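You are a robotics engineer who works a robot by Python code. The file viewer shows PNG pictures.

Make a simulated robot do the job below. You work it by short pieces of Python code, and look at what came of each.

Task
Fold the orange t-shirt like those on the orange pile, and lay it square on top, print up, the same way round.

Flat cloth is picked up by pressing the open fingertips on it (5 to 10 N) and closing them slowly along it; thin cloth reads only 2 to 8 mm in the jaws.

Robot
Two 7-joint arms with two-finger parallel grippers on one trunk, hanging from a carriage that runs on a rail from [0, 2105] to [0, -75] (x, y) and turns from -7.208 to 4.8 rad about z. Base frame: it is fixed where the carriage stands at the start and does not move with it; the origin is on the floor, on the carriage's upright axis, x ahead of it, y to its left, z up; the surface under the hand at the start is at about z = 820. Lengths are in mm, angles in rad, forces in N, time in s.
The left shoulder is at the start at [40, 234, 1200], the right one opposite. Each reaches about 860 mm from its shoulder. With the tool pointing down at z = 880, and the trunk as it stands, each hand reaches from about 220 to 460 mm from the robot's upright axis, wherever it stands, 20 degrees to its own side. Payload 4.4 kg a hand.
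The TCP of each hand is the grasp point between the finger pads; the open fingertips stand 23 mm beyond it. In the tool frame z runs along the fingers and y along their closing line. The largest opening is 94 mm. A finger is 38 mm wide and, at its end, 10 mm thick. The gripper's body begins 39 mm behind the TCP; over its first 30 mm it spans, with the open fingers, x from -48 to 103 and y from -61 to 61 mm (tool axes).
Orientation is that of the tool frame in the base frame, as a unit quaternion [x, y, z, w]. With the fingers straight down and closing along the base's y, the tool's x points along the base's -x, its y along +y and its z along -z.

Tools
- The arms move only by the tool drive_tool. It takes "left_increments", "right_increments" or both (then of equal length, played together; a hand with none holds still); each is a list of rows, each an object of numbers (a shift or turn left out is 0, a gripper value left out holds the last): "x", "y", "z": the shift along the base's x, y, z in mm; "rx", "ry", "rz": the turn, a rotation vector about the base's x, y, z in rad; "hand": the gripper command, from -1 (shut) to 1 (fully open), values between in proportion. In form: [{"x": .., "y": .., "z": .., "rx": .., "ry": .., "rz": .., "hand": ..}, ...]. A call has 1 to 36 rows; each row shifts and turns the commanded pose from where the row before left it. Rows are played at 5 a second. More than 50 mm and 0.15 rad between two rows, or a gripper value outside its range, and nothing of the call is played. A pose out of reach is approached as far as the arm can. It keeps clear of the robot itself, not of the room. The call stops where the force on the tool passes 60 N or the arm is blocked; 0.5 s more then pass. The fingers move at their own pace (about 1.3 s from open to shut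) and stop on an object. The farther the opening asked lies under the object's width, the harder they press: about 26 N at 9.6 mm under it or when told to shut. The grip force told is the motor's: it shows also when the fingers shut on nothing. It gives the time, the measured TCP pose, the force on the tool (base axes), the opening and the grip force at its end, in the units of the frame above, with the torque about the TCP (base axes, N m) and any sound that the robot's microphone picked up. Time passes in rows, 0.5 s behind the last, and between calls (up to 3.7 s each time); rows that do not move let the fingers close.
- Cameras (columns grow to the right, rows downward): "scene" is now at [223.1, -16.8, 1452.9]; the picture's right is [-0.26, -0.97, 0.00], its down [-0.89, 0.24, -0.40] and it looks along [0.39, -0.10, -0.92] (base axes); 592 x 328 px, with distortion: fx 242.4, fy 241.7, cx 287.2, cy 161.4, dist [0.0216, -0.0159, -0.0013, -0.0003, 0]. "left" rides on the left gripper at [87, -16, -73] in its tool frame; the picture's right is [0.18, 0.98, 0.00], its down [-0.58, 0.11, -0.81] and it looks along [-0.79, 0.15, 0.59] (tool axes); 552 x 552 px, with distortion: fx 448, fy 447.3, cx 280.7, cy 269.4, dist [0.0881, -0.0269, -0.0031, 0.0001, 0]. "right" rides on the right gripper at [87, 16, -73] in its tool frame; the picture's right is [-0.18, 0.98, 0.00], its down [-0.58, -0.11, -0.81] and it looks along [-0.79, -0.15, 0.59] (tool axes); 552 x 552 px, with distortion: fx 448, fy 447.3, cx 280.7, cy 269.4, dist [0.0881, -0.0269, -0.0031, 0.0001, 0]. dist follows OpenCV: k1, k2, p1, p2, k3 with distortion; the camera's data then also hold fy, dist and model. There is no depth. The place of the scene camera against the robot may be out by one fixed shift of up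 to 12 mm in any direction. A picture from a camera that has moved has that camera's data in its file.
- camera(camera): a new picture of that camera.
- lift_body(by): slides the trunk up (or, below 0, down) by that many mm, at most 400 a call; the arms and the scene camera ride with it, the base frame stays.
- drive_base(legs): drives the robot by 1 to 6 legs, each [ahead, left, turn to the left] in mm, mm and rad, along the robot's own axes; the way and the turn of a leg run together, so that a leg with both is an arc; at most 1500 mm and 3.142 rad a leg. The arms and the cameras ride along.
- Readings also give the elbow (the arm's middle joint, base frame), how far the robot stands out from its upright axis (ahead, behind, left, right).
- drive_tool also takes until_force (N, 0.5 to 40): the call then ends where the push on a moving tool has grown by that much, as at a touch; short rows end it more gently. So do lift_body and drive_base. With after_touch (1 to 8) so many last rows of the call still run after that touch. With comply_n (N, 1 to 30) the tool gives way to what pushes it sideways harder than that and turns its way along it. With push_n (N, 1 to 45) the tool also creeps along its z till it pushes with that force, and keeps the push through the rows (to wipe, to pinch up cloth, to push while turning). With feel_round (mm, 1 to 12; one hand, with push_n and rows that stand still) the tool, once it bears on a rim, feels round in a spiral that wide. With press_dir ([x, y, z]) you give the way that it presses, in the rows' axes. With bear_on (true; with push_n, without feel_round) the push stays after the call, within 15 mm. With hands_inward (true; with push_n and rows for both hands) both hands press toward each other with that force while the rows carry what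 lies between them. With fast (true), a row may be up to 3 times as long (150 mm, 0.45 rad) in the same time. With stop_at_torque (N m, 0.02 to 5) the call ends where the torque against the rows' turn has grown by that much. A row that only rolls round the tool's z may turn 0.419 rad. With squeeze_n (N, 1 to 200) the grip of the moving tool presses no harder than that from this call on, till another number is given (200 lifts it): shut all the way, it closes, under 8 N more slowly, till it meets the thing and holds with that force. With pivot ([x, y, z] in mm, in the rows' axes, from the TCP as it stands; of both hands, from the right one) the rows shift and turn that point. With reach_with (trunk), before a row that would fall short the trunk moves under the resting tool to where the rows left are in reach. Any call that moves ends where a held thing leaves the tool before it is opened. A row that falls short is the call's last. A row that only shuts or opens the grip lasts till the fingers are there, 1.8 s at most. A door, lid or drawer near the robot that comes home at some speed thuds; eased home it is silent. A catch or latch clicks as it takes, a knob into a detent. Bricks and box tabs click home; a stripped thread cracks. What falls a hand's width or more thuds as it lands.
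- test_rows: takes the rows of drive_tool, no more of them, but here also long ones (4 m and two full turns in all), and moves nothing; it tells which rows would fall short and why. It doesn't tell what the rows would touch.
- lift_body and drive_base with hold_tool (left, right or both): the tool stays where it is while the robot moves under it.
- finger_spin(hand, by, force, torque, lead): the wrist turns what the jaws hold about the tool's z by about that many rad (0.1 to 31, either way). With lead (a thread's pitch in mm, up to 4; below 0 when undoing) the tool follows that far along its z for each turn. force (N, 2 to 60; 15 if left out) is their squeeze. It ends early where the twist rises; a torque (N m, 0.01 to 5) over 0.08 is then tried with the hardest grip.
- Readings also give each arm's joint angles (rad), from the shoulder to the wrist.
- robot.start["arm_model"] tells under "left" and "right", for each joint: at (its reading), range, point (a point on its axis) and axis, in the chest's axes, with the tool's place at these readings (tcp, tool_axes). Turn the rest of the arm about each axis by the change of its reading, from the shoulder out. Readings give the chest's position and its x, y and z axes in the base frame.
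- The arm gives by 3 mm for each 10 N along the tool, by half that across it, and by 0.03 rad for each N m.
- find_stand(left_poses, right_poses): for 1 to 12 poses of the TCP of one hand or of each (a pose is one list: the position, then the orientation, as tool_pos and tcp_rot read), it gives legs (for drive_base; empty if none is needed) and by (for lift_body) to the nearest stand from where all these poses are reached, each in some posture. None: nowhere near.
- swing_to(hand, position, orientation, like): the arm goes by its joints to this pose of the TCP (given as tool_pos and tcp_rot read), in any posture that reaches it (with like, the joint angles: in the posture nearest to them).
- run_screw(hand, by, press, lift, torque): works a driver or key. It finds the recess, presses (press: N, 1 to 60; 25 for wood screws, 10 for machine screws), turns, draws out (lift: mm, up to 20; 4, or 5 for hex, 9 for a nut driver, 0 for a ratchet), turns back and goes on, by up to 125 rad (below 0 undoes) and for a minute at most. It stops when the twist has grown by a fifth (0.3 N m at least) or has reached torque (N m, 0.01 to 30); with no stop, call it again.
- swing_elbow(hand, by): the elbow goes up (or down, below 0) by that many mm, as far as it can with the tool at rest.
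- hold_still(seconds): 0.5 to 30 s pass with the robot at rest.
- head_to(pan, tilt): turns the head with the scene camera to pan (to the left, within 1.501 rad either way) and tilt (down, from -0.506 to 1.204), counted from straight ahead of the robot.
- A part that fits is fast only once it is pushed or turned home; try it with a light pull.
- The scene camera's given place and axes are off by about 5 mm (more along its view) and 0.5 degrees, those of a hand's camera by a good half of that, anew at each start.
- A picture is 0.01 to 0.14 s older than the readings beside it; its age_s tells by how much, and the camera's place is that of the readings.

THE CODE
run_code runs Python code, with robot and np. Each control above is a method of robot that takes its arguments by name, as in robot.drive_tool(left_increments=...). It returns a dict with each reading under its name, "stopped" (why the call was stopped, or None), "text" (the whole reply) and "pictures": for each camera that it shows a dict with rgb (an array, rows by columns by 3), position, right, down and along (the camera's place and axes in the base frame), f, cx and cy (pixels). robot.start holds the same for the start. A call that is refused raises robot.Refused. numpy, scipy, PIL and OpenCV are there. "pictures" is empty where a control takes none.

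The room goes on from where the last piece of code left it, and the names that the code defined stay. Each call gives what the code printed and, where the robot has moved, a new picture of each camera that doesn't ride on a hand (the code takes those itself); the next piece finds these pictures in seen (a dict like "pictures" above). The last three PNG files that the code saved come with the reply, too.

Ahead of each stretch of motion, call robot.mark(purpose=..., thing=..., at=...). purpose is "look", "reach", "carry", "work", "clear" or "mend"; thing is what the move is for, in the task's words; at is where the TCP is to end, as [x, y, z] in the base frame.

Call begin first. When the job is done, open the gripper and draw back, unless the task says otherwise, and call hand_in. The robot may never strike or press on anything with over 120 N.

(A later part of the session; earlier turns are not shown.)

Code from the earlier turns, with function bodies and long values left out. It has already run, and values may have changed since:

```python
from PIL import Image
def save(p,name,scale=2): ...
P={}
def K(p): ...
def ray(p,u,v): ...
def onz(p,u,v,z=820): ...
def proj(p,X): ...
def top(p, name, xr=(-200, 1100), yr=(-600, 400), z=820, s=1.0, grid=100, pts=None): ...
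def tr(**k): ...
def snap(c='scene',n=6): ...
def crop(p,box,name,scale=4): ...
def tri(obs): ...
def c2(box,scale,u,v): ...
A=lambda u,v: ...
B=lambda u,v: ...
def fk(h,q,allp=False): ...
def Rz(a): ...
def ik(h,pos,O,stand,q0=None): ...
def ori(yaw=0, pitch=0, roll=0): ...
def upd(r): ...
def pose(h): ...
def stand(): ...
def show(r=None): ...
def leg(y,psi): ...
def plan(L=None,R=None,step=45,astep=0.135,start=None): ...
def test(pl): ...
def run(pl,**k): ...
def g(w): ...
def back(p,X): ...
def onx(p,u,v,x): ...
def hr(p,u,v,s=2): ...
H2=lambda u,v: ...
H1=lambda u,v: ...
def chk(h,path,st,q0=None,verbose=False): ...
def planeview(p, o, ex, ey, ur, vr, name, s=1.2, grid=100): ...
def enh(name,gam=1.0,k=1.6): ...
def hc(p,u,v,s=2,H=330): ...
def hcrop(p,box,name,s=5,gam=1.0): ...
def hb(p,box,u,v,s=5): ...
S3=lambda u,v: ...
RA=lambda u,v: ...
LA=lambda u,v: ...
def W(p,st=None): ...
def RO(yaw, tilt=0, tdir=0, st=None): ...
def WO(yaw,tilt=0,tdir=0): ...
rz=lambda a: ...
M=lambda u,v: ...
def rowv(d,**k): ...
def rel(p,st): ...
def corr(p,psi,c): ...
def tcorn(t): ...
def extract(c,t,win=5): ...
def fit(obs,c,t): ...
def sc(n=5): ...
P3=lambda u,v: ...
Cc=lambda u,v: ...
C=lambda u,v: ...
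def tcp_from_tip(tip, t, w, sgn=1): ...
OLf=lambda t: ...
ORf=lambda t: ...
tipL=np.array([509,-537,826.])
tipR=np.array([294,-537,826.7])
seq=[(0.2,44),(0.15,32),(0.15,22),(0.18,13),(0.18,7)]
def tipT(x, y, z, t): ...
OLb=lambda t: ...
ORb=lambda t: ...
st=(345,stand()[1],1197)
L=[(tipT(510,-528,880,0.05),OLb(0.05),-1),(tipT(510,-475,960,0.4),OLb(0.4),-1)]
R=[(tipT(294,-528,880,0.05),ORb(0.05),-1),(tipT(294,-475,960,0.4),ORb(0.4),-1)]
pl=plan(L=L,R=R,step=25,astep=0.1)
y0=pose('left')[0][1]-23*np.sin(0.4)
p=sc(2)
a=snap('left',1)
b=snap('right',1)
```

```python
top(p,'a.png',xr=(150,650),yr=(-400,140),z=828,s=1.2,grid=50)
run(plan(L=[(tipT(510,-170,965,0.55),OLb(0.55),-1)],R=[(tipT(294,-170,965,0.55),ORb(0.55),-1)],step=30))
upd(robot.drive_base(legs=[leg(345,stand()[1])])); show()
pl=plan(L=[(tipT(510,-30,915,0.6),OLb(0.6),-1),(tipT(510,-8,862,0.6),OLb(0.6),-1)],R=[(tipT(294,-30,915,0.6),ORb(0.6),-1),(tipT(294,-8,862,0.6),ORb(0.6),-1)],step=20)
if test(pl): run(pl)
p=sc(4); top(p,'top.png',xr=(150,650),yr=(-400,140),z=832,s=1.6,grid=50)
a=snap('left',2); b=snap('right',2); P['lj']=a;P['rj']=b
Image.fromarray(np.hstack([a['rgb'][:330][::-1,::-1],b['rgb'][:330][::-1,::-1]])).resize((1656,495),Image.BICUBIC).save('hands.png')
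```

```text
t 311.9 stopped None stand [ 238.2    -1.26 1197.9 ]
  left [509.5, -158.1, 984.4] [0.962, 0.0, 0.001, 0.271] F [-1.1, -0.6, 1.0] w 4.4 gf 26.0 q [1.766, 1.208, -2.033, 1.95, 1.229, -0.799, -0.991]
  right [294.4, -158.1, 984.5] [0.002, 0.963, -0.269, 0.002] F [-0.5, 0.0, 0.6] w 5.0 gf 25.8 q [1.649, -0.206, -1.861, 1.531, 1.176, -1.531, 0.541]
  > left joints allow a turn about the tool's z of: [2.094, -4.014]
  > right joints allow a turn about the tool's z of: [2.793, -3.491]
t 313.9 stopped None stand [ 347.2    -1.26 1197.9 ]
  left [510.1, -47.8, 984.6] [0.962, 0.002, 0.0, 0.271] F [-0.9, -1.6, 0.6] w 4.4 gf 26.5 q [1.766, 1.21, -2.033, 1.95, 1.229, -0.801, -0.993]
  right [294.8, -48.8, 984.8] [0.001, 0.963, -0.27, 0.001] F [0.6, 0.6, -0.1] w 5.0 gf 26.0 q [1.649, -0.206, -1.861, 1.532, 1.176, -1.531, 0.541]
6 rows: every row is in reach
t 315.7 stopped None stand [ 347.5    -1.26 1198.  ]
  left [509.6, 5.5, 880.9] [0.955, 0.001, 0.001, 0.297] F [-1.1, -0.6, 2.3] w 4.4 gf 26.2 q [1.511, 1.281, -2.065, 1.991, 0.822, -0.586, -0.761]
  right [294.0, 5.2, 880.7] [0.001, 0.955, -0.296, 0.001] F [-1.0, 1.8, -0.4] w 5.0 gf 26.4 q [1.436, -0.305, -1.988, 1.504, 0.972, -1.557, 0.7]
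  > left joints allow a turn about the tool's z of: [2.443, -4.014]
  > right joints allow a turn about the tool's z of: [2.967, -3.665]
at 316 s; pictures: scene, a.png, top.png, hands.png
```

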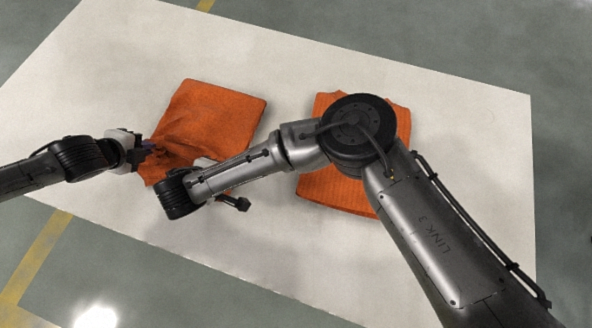

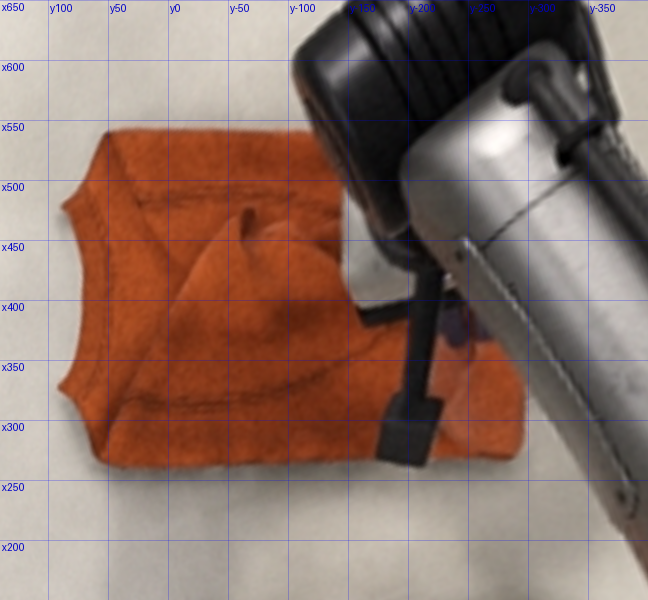

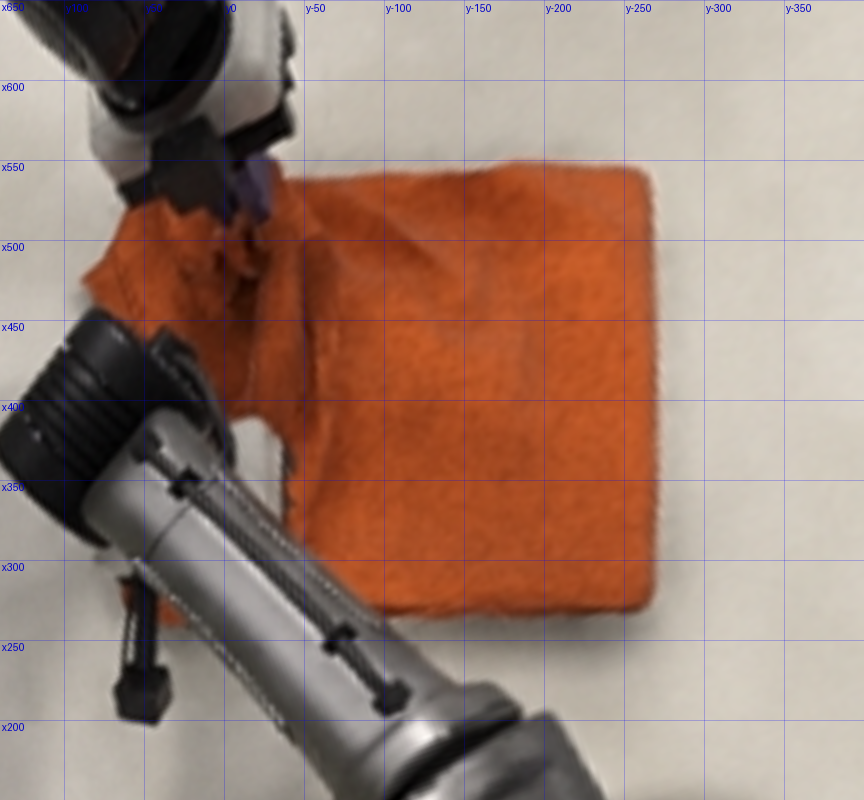

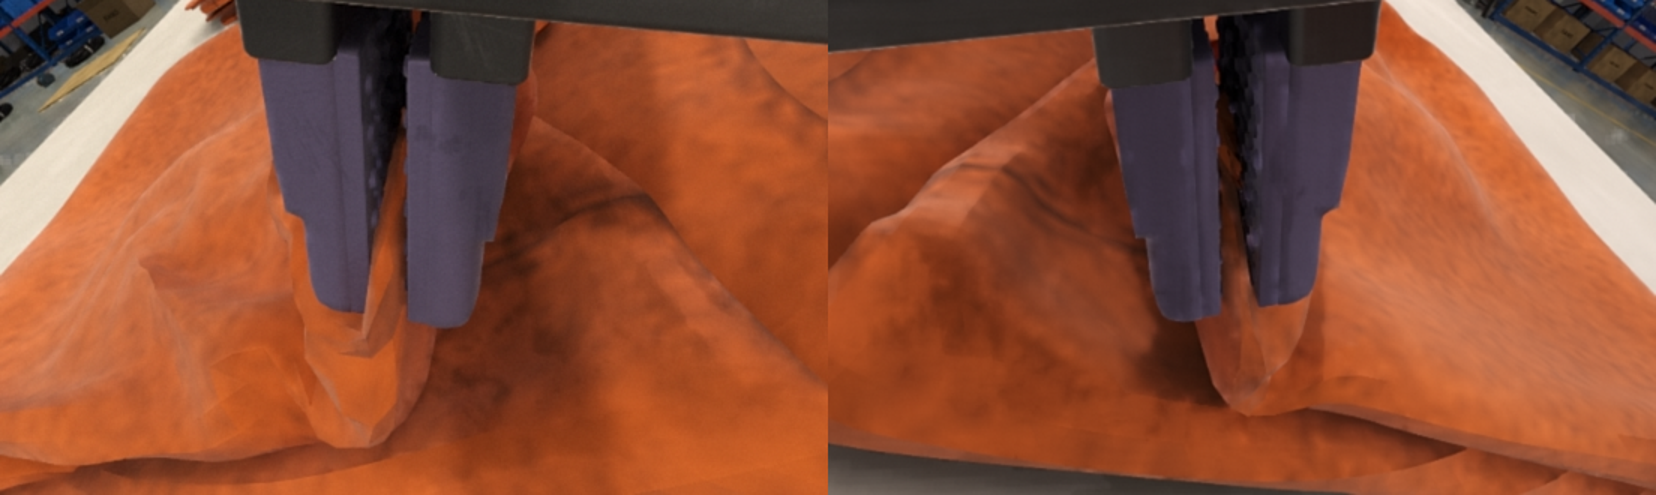

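```python
run(plan(L=[(tipT(510,8,855,0.6),OLb(0.6),-1),(tipT(510,14,842,0.6),OLb(0.6),-1)],R=[(tipT(294,8,855,0.6),ORb(0.6),-1),(tipT(294,14,842,0.6),ORb(0.6),-1)],step=8))
p=sc(3); top(p,'a.png',xr=(150,650),yr=(-400,140),z=832,s=1.4,grid=50)
a=snap('left',1); b=snap('right',1)
Image.fromarray(np.hstack([a['rgb'][:330][::-1,::-1],b['rgb'][:330][::-1,::-1]])).resize((1656,495),Image.BICUBIC).save('hands.png')
```

```text
t 317.2 stopped None stand [ 347.5    -1.26 1198.8 ]
  left [510.2, 26.5, 861.7] [0.956, 0.0, 0.0, 0.292] F [-1.0, -0.7, 2.8] w 4.4 gf 25.7 q [1.456, 1.309, -2.072, 2.004, 0.747, -0.555, -0.724]
  right [294.2, 27.4, 861.6] [0.001, 0.955, -0.297, 0.001] F [-0.4, -0.5, 0.5] w 5.0 gf 26.0 q [1.347, -0.321, -1.976, 1.496, 0.899, -1.609, 0.712]
  > left joints allow a turn about the tool's z of: [2.443, -3.84]
  > right joints allow a turn about the tool's z of: [2.967, -3.84]
at 317 s; pictures: scene, a.png, hands.png
```

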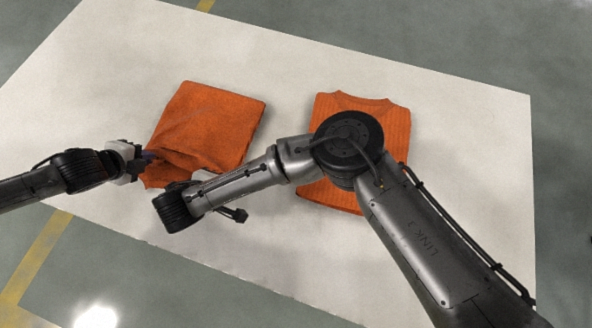

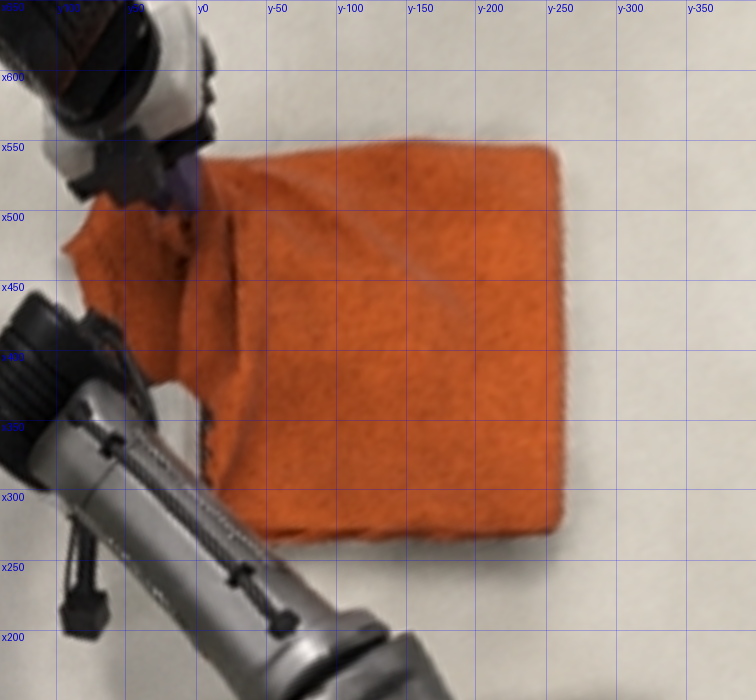

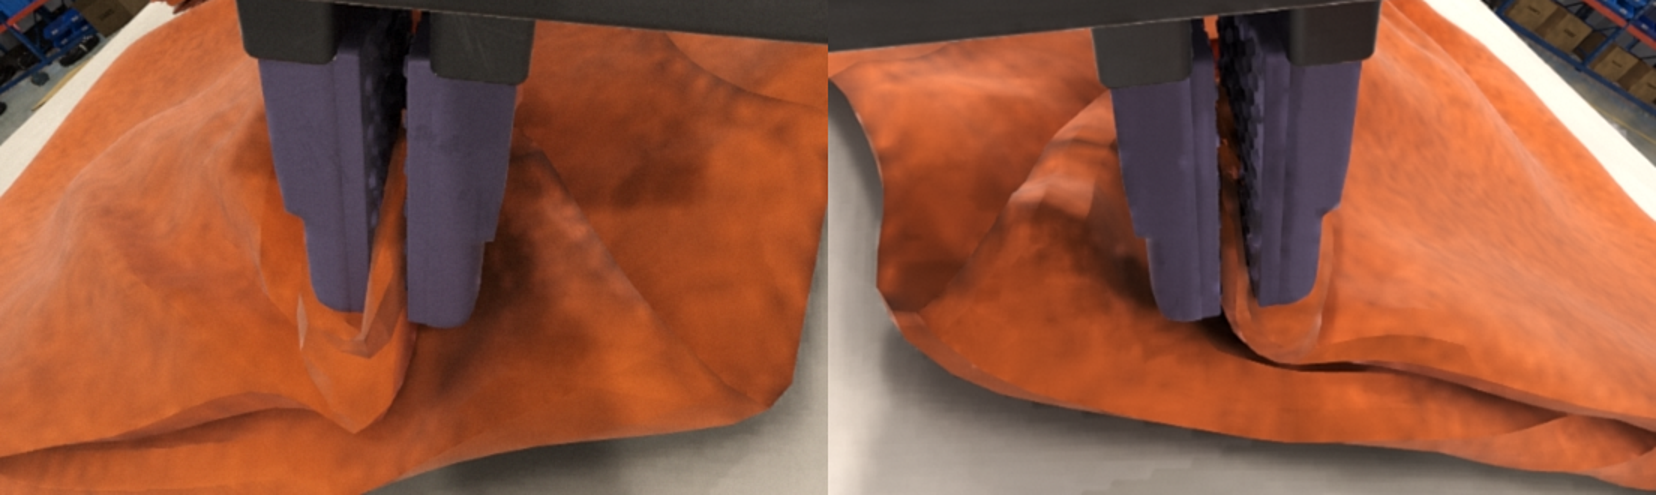

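```python
robot.mark(purpose="clear",thing="hem of the orange t-shirt",at=[510,110,940])
L=[(tipT(510,16,848,0.6),None,g(26),2),(tipT(510,55,868,0.55),OLb(0.55),g(40)),(tipT(545,75,915,0.25),OLb(0.25),g(60))]
R=[(tipT(294,16,848,0.6),None,g(26),2),(tipT(294,55,868,0.55),ORb(0.55),g(40)),(tipT(250,75,915,0.25),ORb(0.25),g(60))]
pl=plan(L=L,R=R,step=25)
if test(pl):
    run(pl)
    p=sc(4); P['k6']=p; top(p,'a.png',xr=(150,650),yr=(-400,140),z=832,s=1.4,grid=50)
    a=snap('left',3); b=snap('right',3); P['lk']=a;P['rk']=b
    Image.fromarray(a['rgb'][:330][::-1,::-1]).resize((1104,660),Image.BICUBIC).save('left.png')
    Image.fromarray(b['rgb'][:330][::-1,::-1]).resize((1104,660),Image.BICUBIC).save('right.png')
```

```text
7 rows: every row is in reach
t 319.0 stopped None stand [ 347.5    -1.26 1198.7 ]
  left [545.3, 81.4, 936.7] [0.992, 0.002, 0.0, 0.125] F [-0.8, 0.0, 0.9] w 60.1 gf 0.0 q [1.67, 1.459, -1.998, 2.054, 1.335, -1.037, -1.229]
  right [249.8, 80.0, 938.0] [0.0, 0.993, -0.122, 0.001] F [0.4, 0.3, -0.6] w 60.5 gf 0.1 q [1.361, -0.164, -1.707, 1.796, 1.162, -1.681, 0.717]
  > left joints allow a turn about the tool's z of: [1.745, -4.189]
  > right joints allow a turn about the tool's z of: [2.443, -3.84]
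at 319 s; pictures: scene, a.png, left.png, right.png
```

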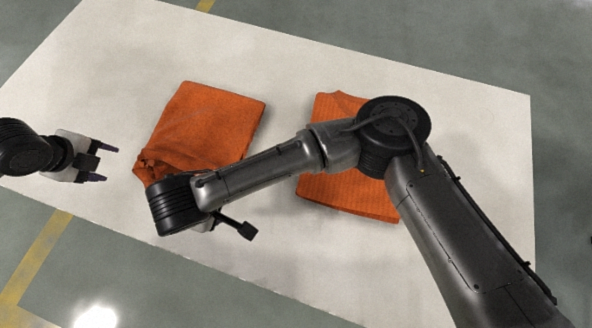

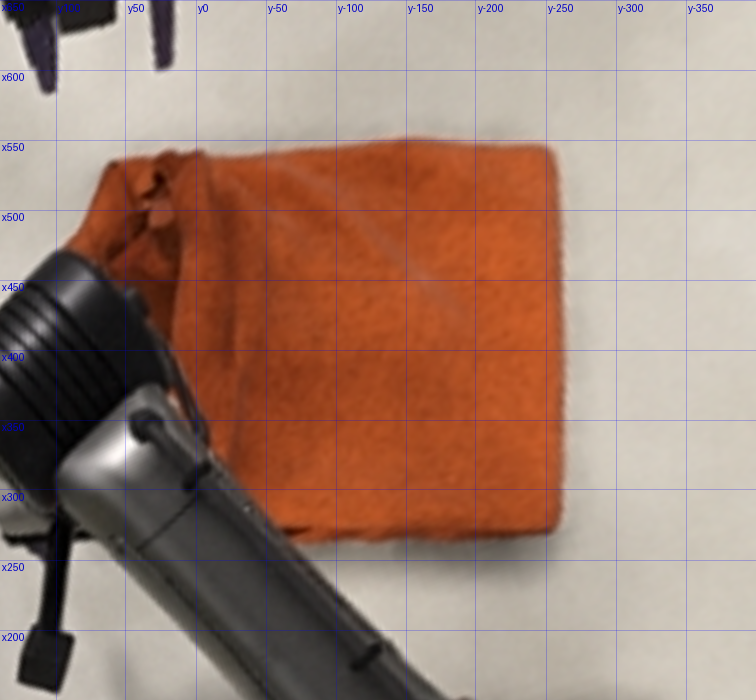

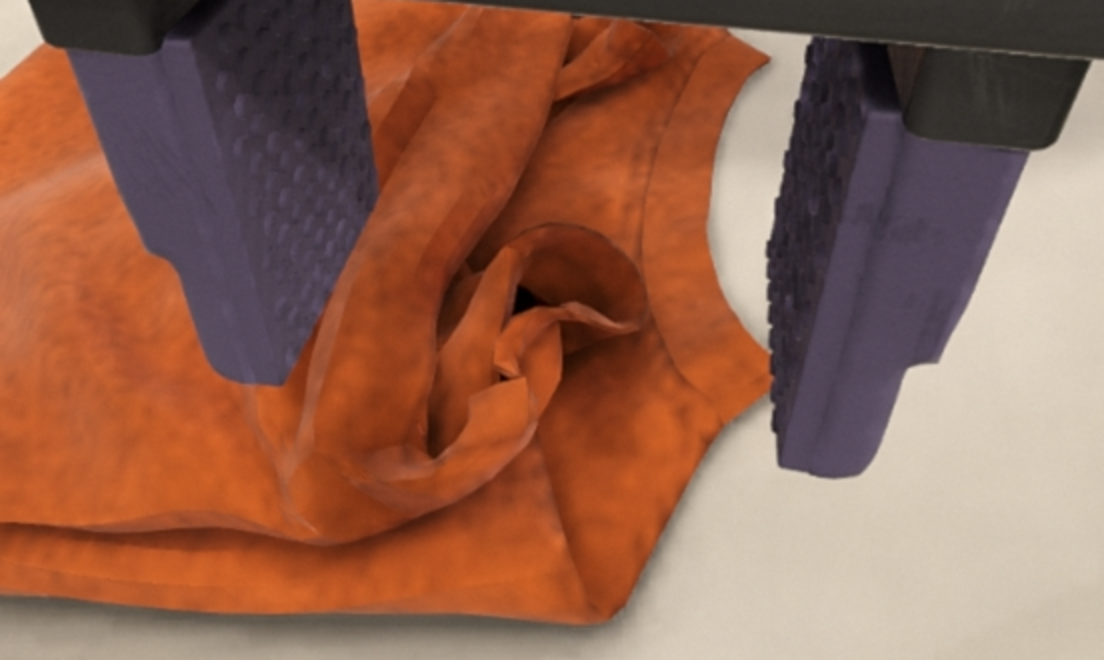

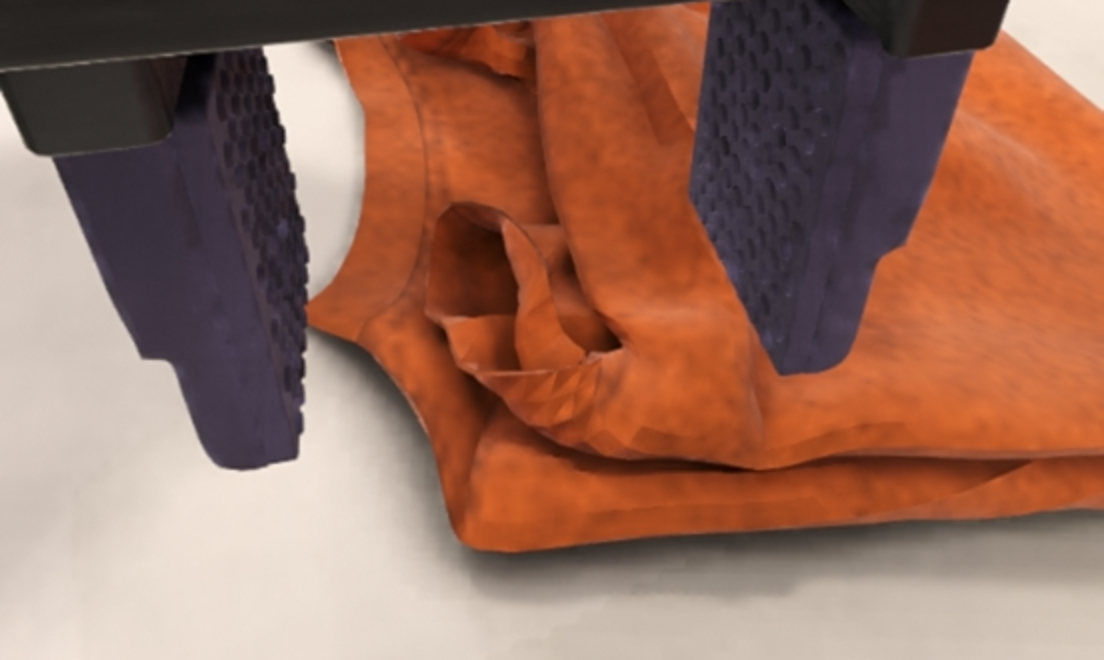

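```python
robot.mark(purpose="reach",thing="folded orange t-shirt",at=[510,50,856])
upd(robot.drive_base(legs=[leg(580,-1.22)])); show()
upd(robot.head_to(pan=0.0,tilt=1.0))
p=sc(6); P['k7']=p; top(p,'top.png',xr=(-220,620),yr=(-420,240),z=832,s=1.3,grid=50)
for nm,q,pts in [('L',P['lk'],[(610,620),(722,425),(430,460),(300,530),(645,300)]),('R',P['rk'],[(462,545),(362,345),(620,347),(760,465),(430,290)])]:
    print(nm,[(onz(*hc(q,*uv),z).round().tolist()) for uv,z in zip(pts,(826,823,838,835,850))])
```

```text
t 321.1 stopped None stand [ 580.2    -1.23 1198.7 ]
  left [552.9, 330.4, 936.2] [0.992, 0.016, 0.003, 0.125] F [-1.4, -0.2, 1.7] w 60.1 gf 0.0 q [1.669, 1.457, -1.998, 2.054, 1.332, -1.035, -1.225]
  right [257.2, 320.8, 937.1] [-0.015, 0.992, -0.123, 0.002] F [0.9, 0.3, 0.0] w 60.5 gf 0.0 q [1.36, -0.166, -1.709, 1.798, 1.161, -1.682, 0.719]
L [[545.0, 67.0, 826.0], [499.0, 87.0, 823.0], [520.0, 24.0, 838.0], [535.0, -3.0, 835.0], [485.0, 73.0, 850.0]]
R [[266.0, 67.0, 826.0], [321.0, 87.0, 823.0], [309.0, 24.0, 838.0], [277.0, -4.0, 835.0], [314.0, 74.0, 850.0]]
at 322 s; pictures: scene, top.png
```

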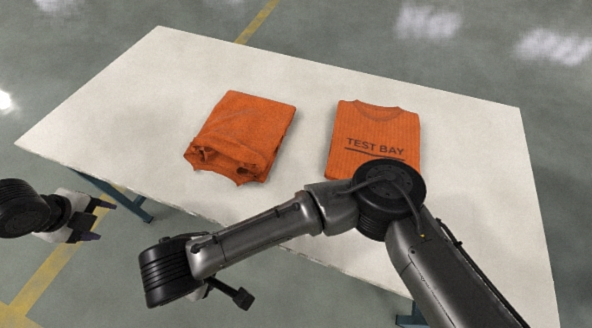

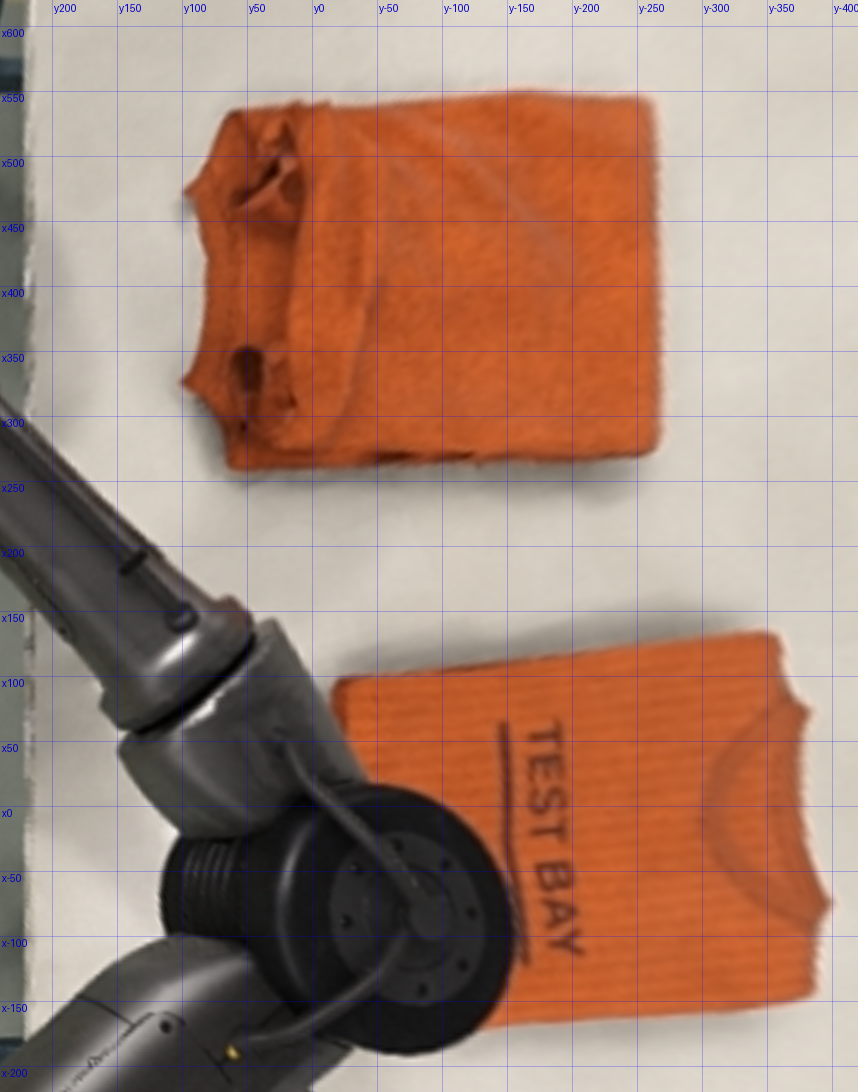

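```python
w=86
def tcpf(tip,t,w): return tcp_from_tip(tip,t,w,sgn=-1)
pl=plan(L=[(tcpf([512,30,895],0.05,w),OLb(0.05),g(w)),(tcpf([512,5,868],0,w),OLb(0),g(w)),(tcpf([512,5,840],0,w),None,None,2)],
        R=[(tcpf([294,30,895],0.05,w),ORb(0.05),g(w)),(tcpf([294,5,868],0,w),ORb(0),g(w)),(tcpf([294,5,840],0,w),None,None,2)],step=35)
if test(pl):
    run(pl)
    run(plan(L=[(tcpf([512,5,832],0,w),None,None,3)],R=[(tcpf([294,5,832],0,w),None,None,3)]))
    a=snap('left',1); b=snap('right',1)
    Image.fromarray(np.hstack([a['rgb'][:330][::-1,::-1],b['rgb'][:330][::-1,::-1]])).resize((1656,495),Image.BICUBIC).save('hands.png')
```

```text
12 rows: every row is in reach
t 325.1 stopped None stand [ 580.1    -1.23 1197.9 ]
  left [512.2, 48.4, 863.5] [1.0, 0.0, 0.0, 0.0] F [-0.4, 0.4, 0.1] w 86.1 gf 0.1 q [1.429, 0.501, -1.885, 0.887, 1.719, -1.197, -1.534]
  right [294.1, 48.0, 863.3] [-0.002, 1.0, 0.001, -0.002] F [0.7, 0.5, 1.3] w 86.3 gf 0.0 q [1.276, -0.169, -1.581, 0.749, 1.342, -1.391, -0.291]
  > left joints allow a turn about the tool's z of: [1.396, -4.538]
  > right joints allow a turn about the tool's z of: [3.316, -2.618]
t 326.1 stopped None stand [ 580.2    -1.23 1197.8 ]
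  left [512.0, 47.6, 856.0] [1.0, 0.0, 0.001, 0.001] F [-0.5, -0.5, 2.1] w 85.9 gf 0.0 q [1.414, 0.49, -1.881, 0.867, 1.717, -1.189, -1.543]
  right [294.5, 47.1, 855.3] [-0.001, 1.0, -0.001, -0.002] F [-0.3, 0.2, 2.2] w 86.3 gf 0.1 q [1.264, -0.18, -1.583, 0.723, 1.335, -1.377, -0.304]
  > left joints allow a turn about the tool's z of: [1.396, -4.538]
  > right joints allow a turn about the tool's z of: [3.316, -2.618]
at 326 s; pictures: scene, hands.png
```

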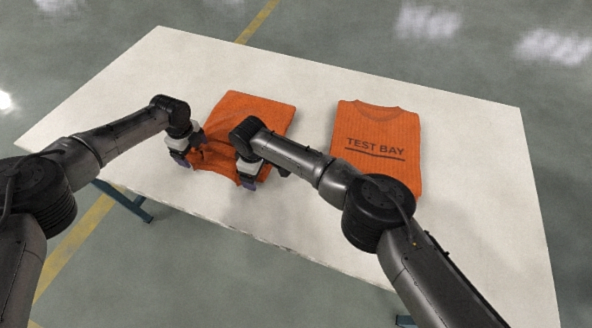

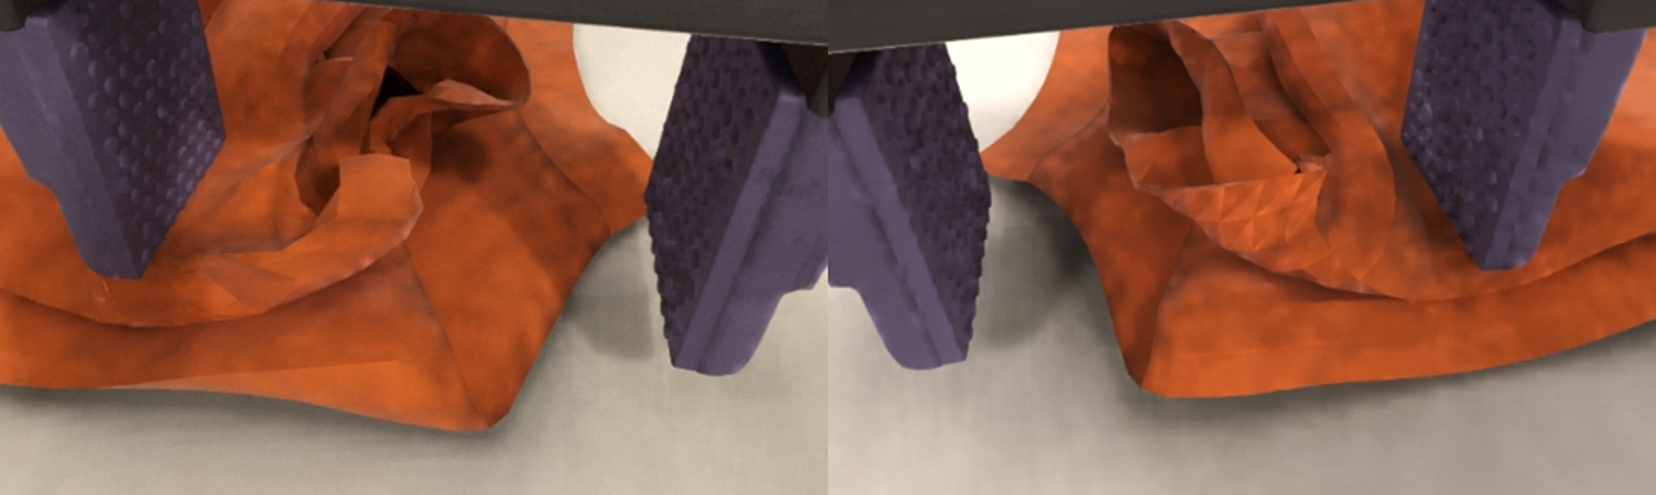

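```python
robot.mark(purpose="carry",thing="folded orange t-shirt",at=[512,250,854])
run(plan(L=[(tcpf([512,5,830.5],0,w),None,None),(tcpf([512,65,830.5],0,w),None,None)],R=[(tcpf([294,5,830.5],0,w),None,None),(tcpf([294,65,830.5],0,w),None,None)],step=15))
a=snap('left',1); b=snap('right',1)
Image.fromarray(np.hstack([a['rgb'][:330][::-1,::-1],b['rgb'][:330][::-1,::-1]])).resize((1656,495),Image.BICUBIC).save('hands.png')
p=sc(3); top(p,'top.png',xr=(200,620),yr=(-320,240),z=832,s=1.3,grid=50)
```

```text
t 327.7 stopped None stand [ 579.8    -1.23 1199.3 ]
  left [511.9, 107.4, 854.1] [1.0, 0.0, 0.001, 0.004] F [-0.6, 0.2, 3.0] w 86.1 gf 0.0 q [1.464, 0.681, -1.955, 1.22, 1.648, -1.112, -1.374]
  right [293.9, 108.3, 854.2] [-0.002, 1.0, -0.003, -0.001] F [1.3, -0.8, 2.2] w 86.5 gf 0.5 q [1.253, -0.11, -1.632, 1.028, 1.306, -1.391, -0.059]
  > left joints allow a turn about the tool's z of: [1.571, -4.363]
  > right joints allow a turn about the tool's z of: [3.142, -2.967]
at 328 s; pictures: scene, hands.png, top.png
```

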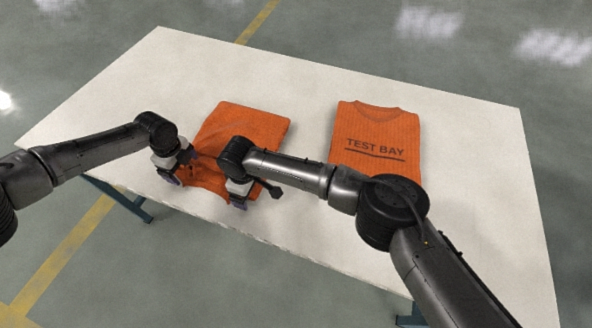

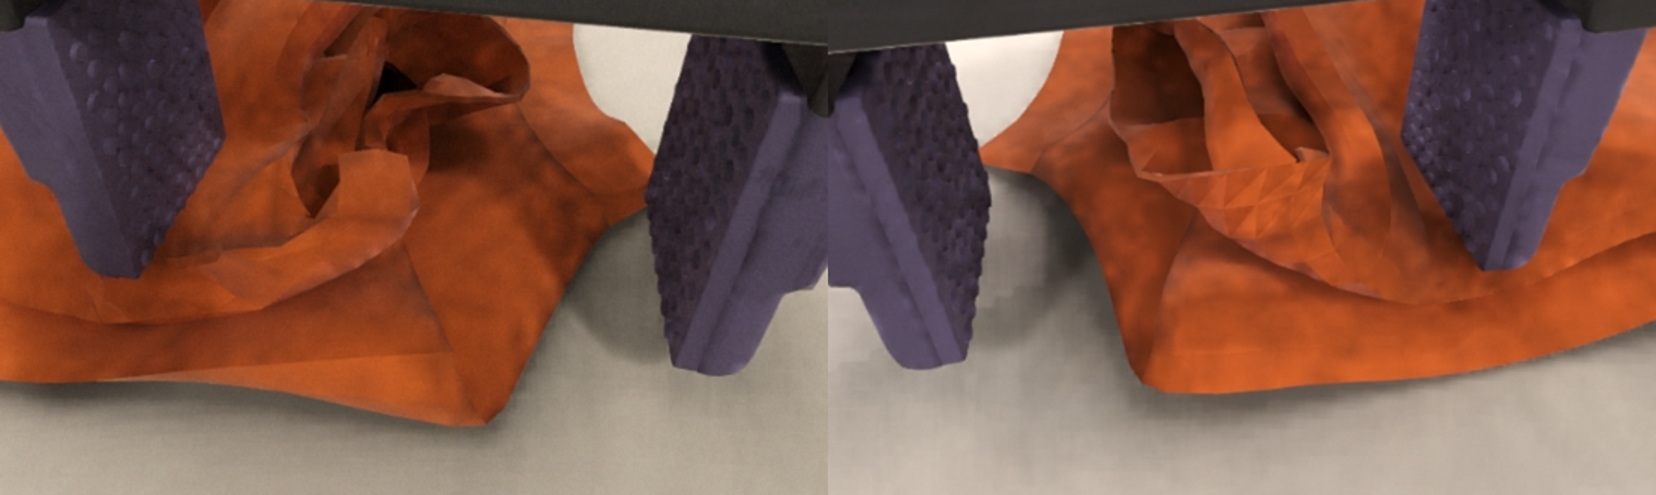

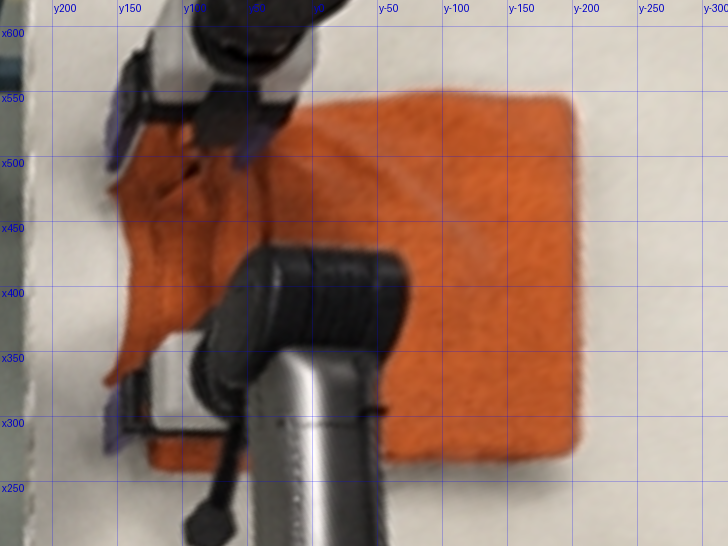

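```python
run(plan(L=[(tcpf([512,202,830.5],0,w),None,None)],R=[(tcpf([294,202,830.5],0,w),None,None)],step=20))
a=snap('left',2); b=snap('right',2); P['ll']=a; P['rl']=b
Image.fromarray(np.hstack([a['rgb'][:330][::-1,::-1],b['rgb'][:330][::-1,::-1]])).resize((1656,495),Image.BICUBIC).save('hands.png')
```

```text
t 329.7 stopped None stand [ 579.9    -1.23 1199.7 ]
  left [512.4, 244.7, 854.1] [1.0, 0.0, 0.001, 0.005] F [0.1, -0.5, 3.7] w 86.1 gf 0.1 q [1.524, 1.028, -2.042, 1.738, 1.443, -1.063, -1.162]
  right [293.9, 244.4, 853.3] [-0.002, 1.0, -0.003, -0.001] F [0.6, 0.5, 3.1] w 86.5 gf 0.2 q [1.206, -0.126, -1.686, 1.398, 1.218, -1.452, 0.333]
  > left joints allow a turn about the tool's z of: [1.745, -4.189]
  > right joints allow a turn about the tool's z of: [3.142, -3.316]
at 330 s; pictures: scene, hands.png
```

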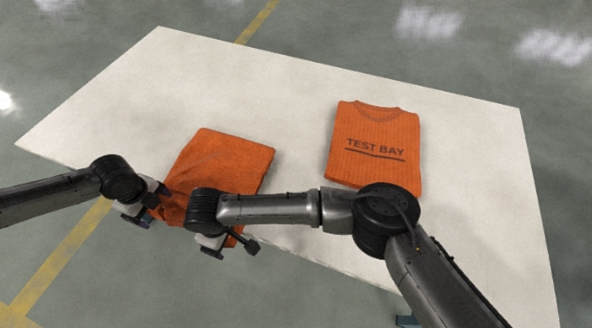

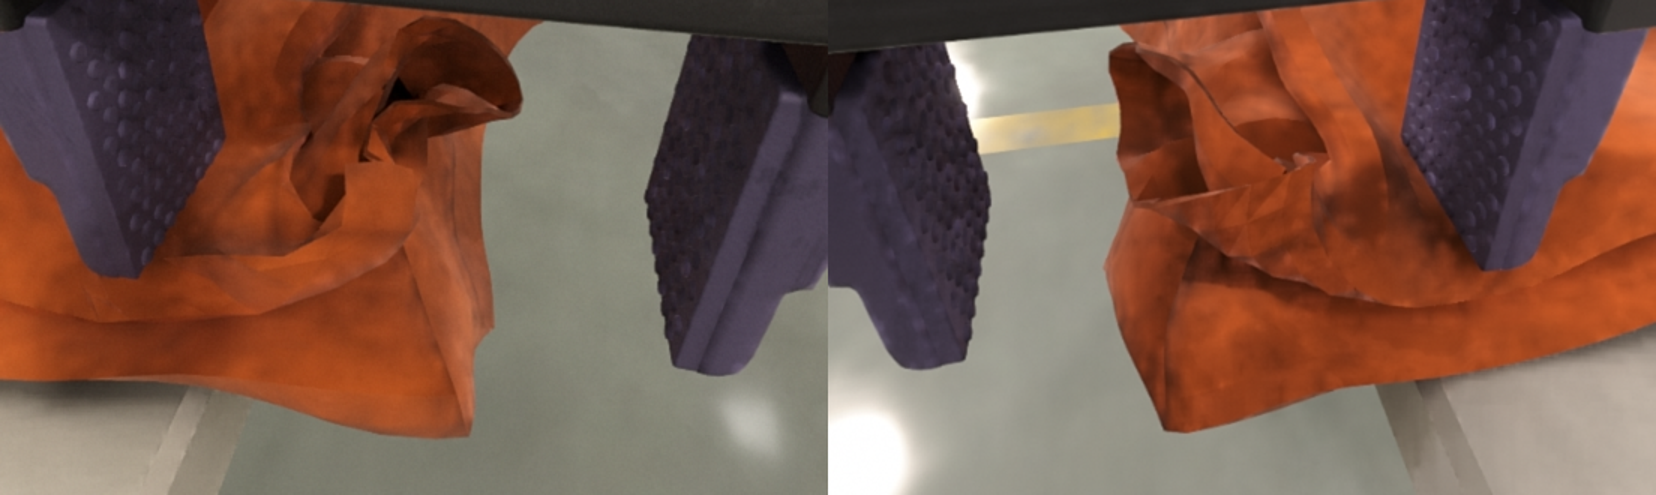

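```python
def scoop(x,Of):
    S=[(0.4,94,204),(0.85,94,207),(1.28,94,209),(1.28,66,209),(1.27,44,209),(1.15,28,209),(0.85,17,209),(0.65,10,209)]
    return [(tcpf([x,yy,830.5],t,ww),Of(t),g(ww) if ww>11 else -1) for t,ww,yy in S],S
L,S=scoop(512,OLb); R,_=scoop(294,ORb)
for t,ww,yy in S: print(t,ww,'outer tip',round(yy+ww*np.cos(t),1),round(830.5-ww*np.sin(t),1))
test(plan(L=L,R=R))
for st in [stand(),(700,-1.22,1199),(640,-1.0,1199),(720,-1.1,1199)]:
    print(np.round(st,2)); chk('left',[L[2][:2]],st,verbose=True); chk('right',[R[2][:2],R[5][:2]],st,verbose=True)
```

```text
0.4 94 outer tip 290.6 793.9
0.85 94 outer tip 269.0 759.9
1.28 94 outer tip 236.0 740.4
1.28 66 outer tip 227.9 767.3
1.27 44 outer tip 222.0 788.5
1.15 28 outer tip 220.4 804.9
0.85 17 outer tip 220.2 817.7
0.65 10 outer tip 217.0 824.4
19 rows: every row is in reach
[ 579.9    -1.23 1199.7 ]
    left [512. 245. 792.] [ 1.23  1.07 -2.31  1.72 -1.19 -0.83  1.09] 0 0.0
    right [294. 245. 792.] [ 0.94 -0.37 -2.08  1.16  0.04 -1.92  0.61] 0 0.0
    right [294. 236. 827.] [ 1.01 -0.31 -1.97  1.32  0.13 -1.93  0.55] 0 0.0
[ 700.     -1.22 1199.  ]
    left [512. 245. 792.] [ 0.32  0.72 -0.62  1.43  0.72 -0.08 -1.51] 0 0.0
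    right [294. 245. 792.] [ 1.17 -0.37 -2.31  1.01  0.38 -1.62  0.75] 0 0.0
    right [294. 236. 827.] [ 1.28 -0.3  -2.21  1.17  0.47 -1.6   0.69] 0 0.0
[ 640.   -1. 1199.]
    left [512. 245. 792.] [ 0.5   0.68 -0.92  1.42  0.84 -0.04 -1.58] 0 0.0
    right [294. 245. 792.] [ 1.21 -0.22 -2.29  1.29  0.48 -1.89  0.92] 0 0.0
    right [294. 236. 827.] [ 1.3  -0.14 -2.19  1.44  0.55 -1.85  0.88] 0 0.0
[ 720.    -1.1 1199. ]
    left [512. 245. 792.] [ 0.58  0.61 -0.91  1.26  0.86 -0.03 -1.58] 0 0.0
    right [294. 245. 792.] [ 1.21 -0.23 -2.3   1.1   0.41 -1.66  0.79] 0 0.0
    right [294. 236. 827.] [ 1.31 -0.16 -2.2   1.25  0.5  -1.63  0.74] 0 0.0
at 330 s; pictures: scene
```

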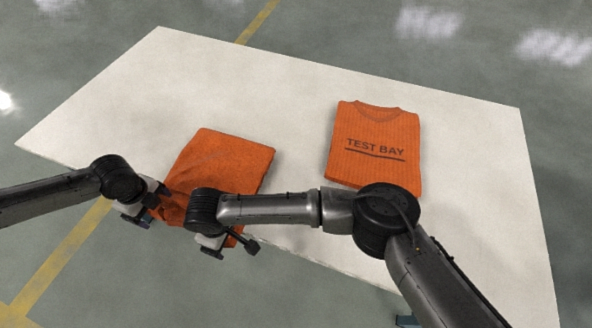

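```python
robot.mark(purpose="reach",thing="folded orange t-shirt",at=[512,232,840])
ts=np.linspace(0,1.25,11)[1:]; ys=np.linspace(202,209,11)[1:]
ws=[94]*10
L=[(tcpf([512,y_,830.7],t,w_),OLb(t),g(w_)) for t,y_,w_ in zip(ts,ys,ws)]
R=[(tcpf([294,y_,830.7],t,w_),ORb(t),g(w_)) for t,y_,w_ in zip(ts,ys,ws)]
pl=plan(L=L,R=R)
if test(pl):
    run(pl)
    a=snap('left',2); b=snap('right',2)
    Image.fromarray(np.hstack([a['rgb'][:330][::-1,::-1],b['rgb'][:330][::-1,::-1]])).resize((1656,495),Image.BICUBIC).save('hands.png')
```

```text
10 rows: every row is in reach
t 332.5 stopped None stand [ 579.8    -1.23 1198.7 ]
  left [511.8, 246.3, 793.4] [0.814, 0.0, -0.002, 0.581] F [-2.2, -2.7, 6.3] w 94.1 gf 0.3 q [0.185, 1.098, -0.866, 1.74, -1.196, -0.269, 0.649]
  right [294.1, 245.8, 793.4] [0.001, 0.812, -0.584, 0.002] F [-1.6, 1.0, 1.2] w 94.1 gf 0.1 q [1.012, -0.4, -2.162, 1.183, 0.208, -1.908, 0.695]
  > left joints allow a turn about the tool's z of: [3.84, -5.76]
  > right joints allow a turn about the tool's z of: [2.618, -3.665]
at 333 s; pictures: scene, hands.png
```

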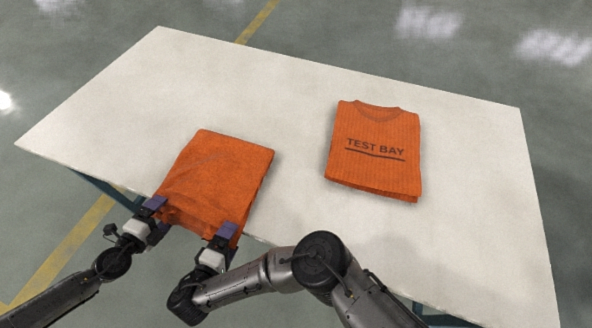

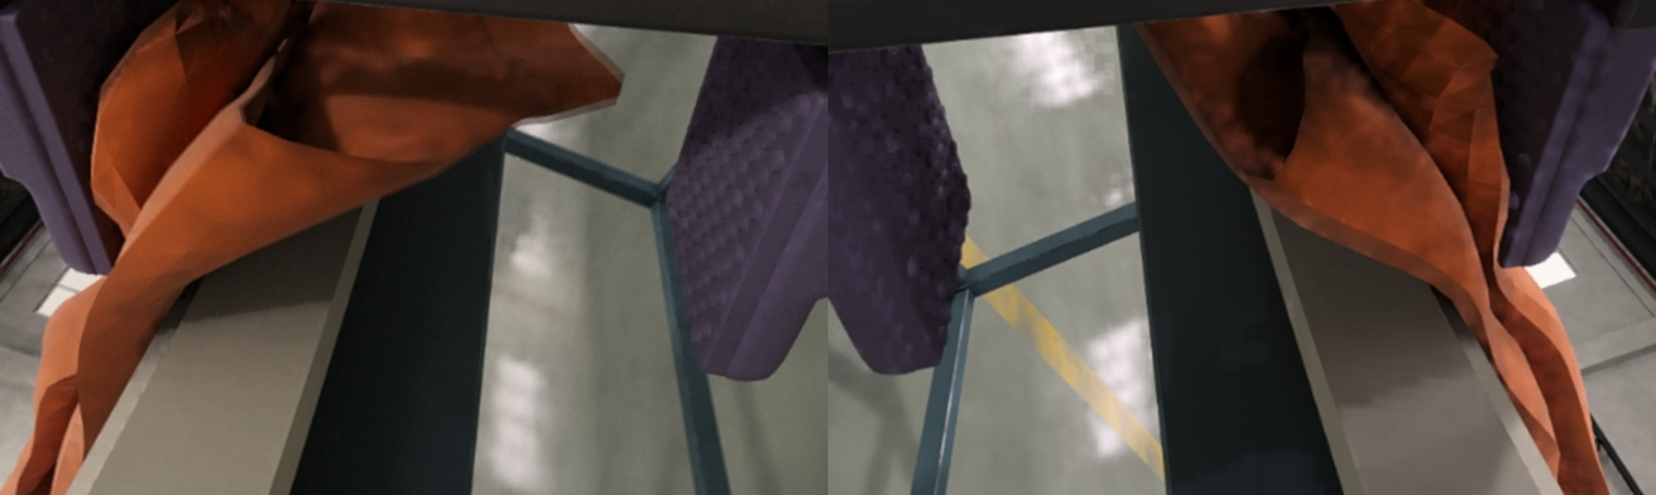

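```python
S=[(1.25,78),(1.25,62),(1.22,48),(1.15,38),(1.05,30)]
L=[(tcpf([512,209,831],t,w_),OLb(t),g(w_)) for t,w_ in S]
R=[(tcpf([294,209,830.7],t,w_),ORb(t),g(w_)) for t,w_ in S]
pl=plan(L=L,R=R)
if test(pl):
    run(pl)
    a=snap('left',2); b=snap('right',2)
    Image.fromarray(np.hstack([a['rgb'][:330][::-1,::-1],b['rgb'][:330][::-1,::-1]])).resize((1656,495),Image.BICUBIC).save('hands.png')
```

```text
5 rows: every row is in reach
t 335.4 stopped None stand [ 579.7    -1.23 1199.1 ]
  left [511.8, 236.0, 828.9] [0.863, 0.003, 0.002, 0.505] F [-2.1, -3.4, 5.0] w 30.4 gf 2.9 q [0.635, 1.23, -1.323, 1.864, -0.396, -0.344, 0.079]
  right [293.9, 235.8, 829.2] [0.003, 0.866, -0.501, 0.003] F [-1.1, 0.4, 1.3] w 29.4 gf 2.0 q [1.052, -0.297, -1.953, 1.358, 0.248, -1.894, 0.579]
  > left joints allow a turn about the tool's z of: [3.84, -5.585]
  > right joints allow a turn about the tool's z of: [2.618, -3.84]
at 336 s; pictures: scene, hands.png
```

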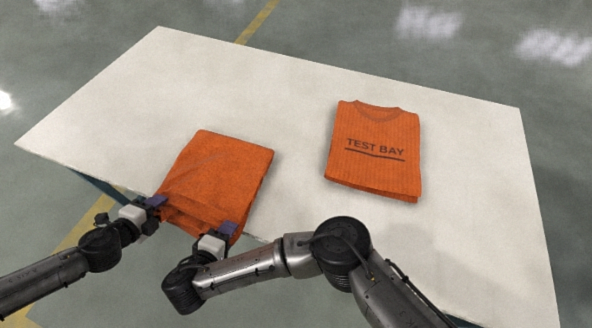

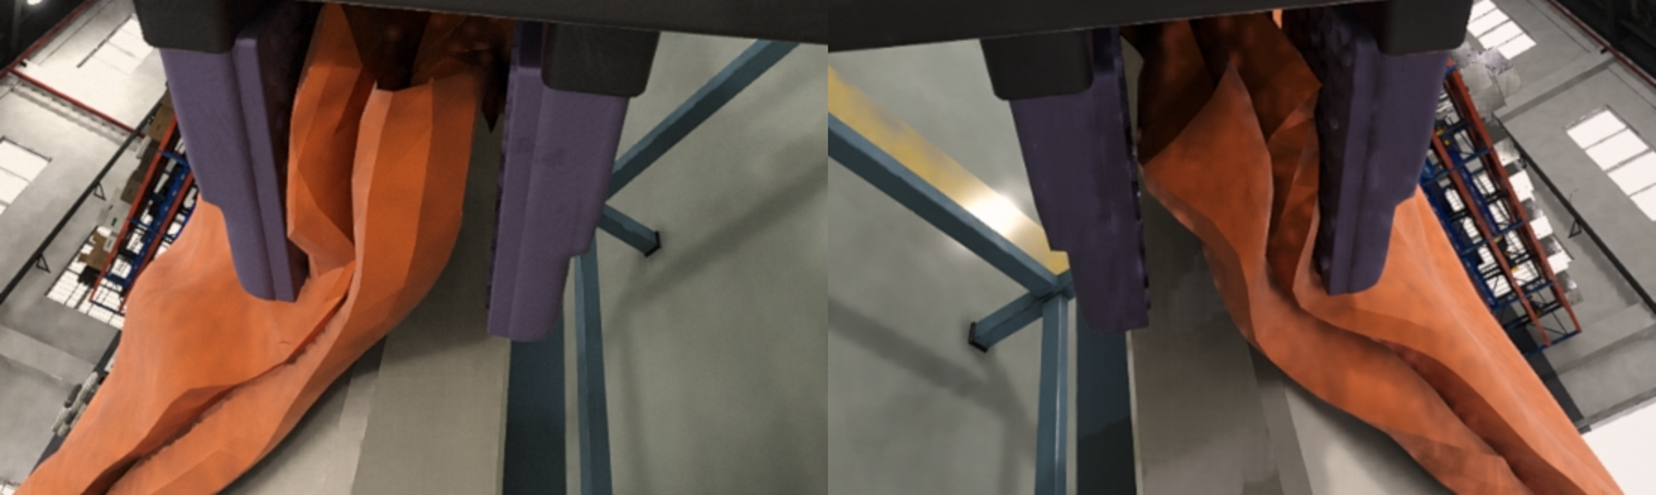

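```python
S=[(0.92,23,832),(0.8,16,834),(0.72,11,836)]
L=[(tcpf([512,210,z_],t,w_),OLb(t),g(w_) if w_>12 else -1) for t,w_,z_ in S]+[(None,None,-1)]
R=[(tcpf([294,210,z_],t,w_),ORb(t),g(w_) if w_>12 else -1) for t,w_,z_ in S]+[(None,None,-1)]
run(plan(L=L,R=R))
a=snap('left',2); b=snap('right',2)
Image.fromarray(np.hstack([a['rgb'][:330][::-1,::-1],b['rgb'][:330][::-1,::-1]])).resize((1656,495),Image.BICUBIC).save('hands.png')
p=sc(5); P['k8']=p; top(p,'top.png',xr=(-220,620),yr=(-420,300),z=835,s=1.2,grid=50)
```

```text
t 337.4 stopped None stand [ 579.6    -1.23 1199.  ]
  left [512.0, 229.0, 850.2] [0.936, 0.001, -0.002, 0.352] F [-2.3, -3.3, 5.9] w 10.5 gf 23.3 q [1.26, 1.225, -1.88, 1.906, 0.572, -0.471, -0.611]
  right [294.8, 229.3, 850.2] [0.0, 0.936, -0.352, 0.001] F [0.1, -1.7, 3.4] w 9.2 gf 25.6 q [1.066, -0.208, -1.742, 1.457, 0.449, -1.808, 0.457]
  > left joints allow a turn about the tool's z of: [2.967, -5.585]
  > right joints allow a turn about the tool's z of: [2.443, -3.84]
at 338 s; pictures: scene, hands.png, top.png
```

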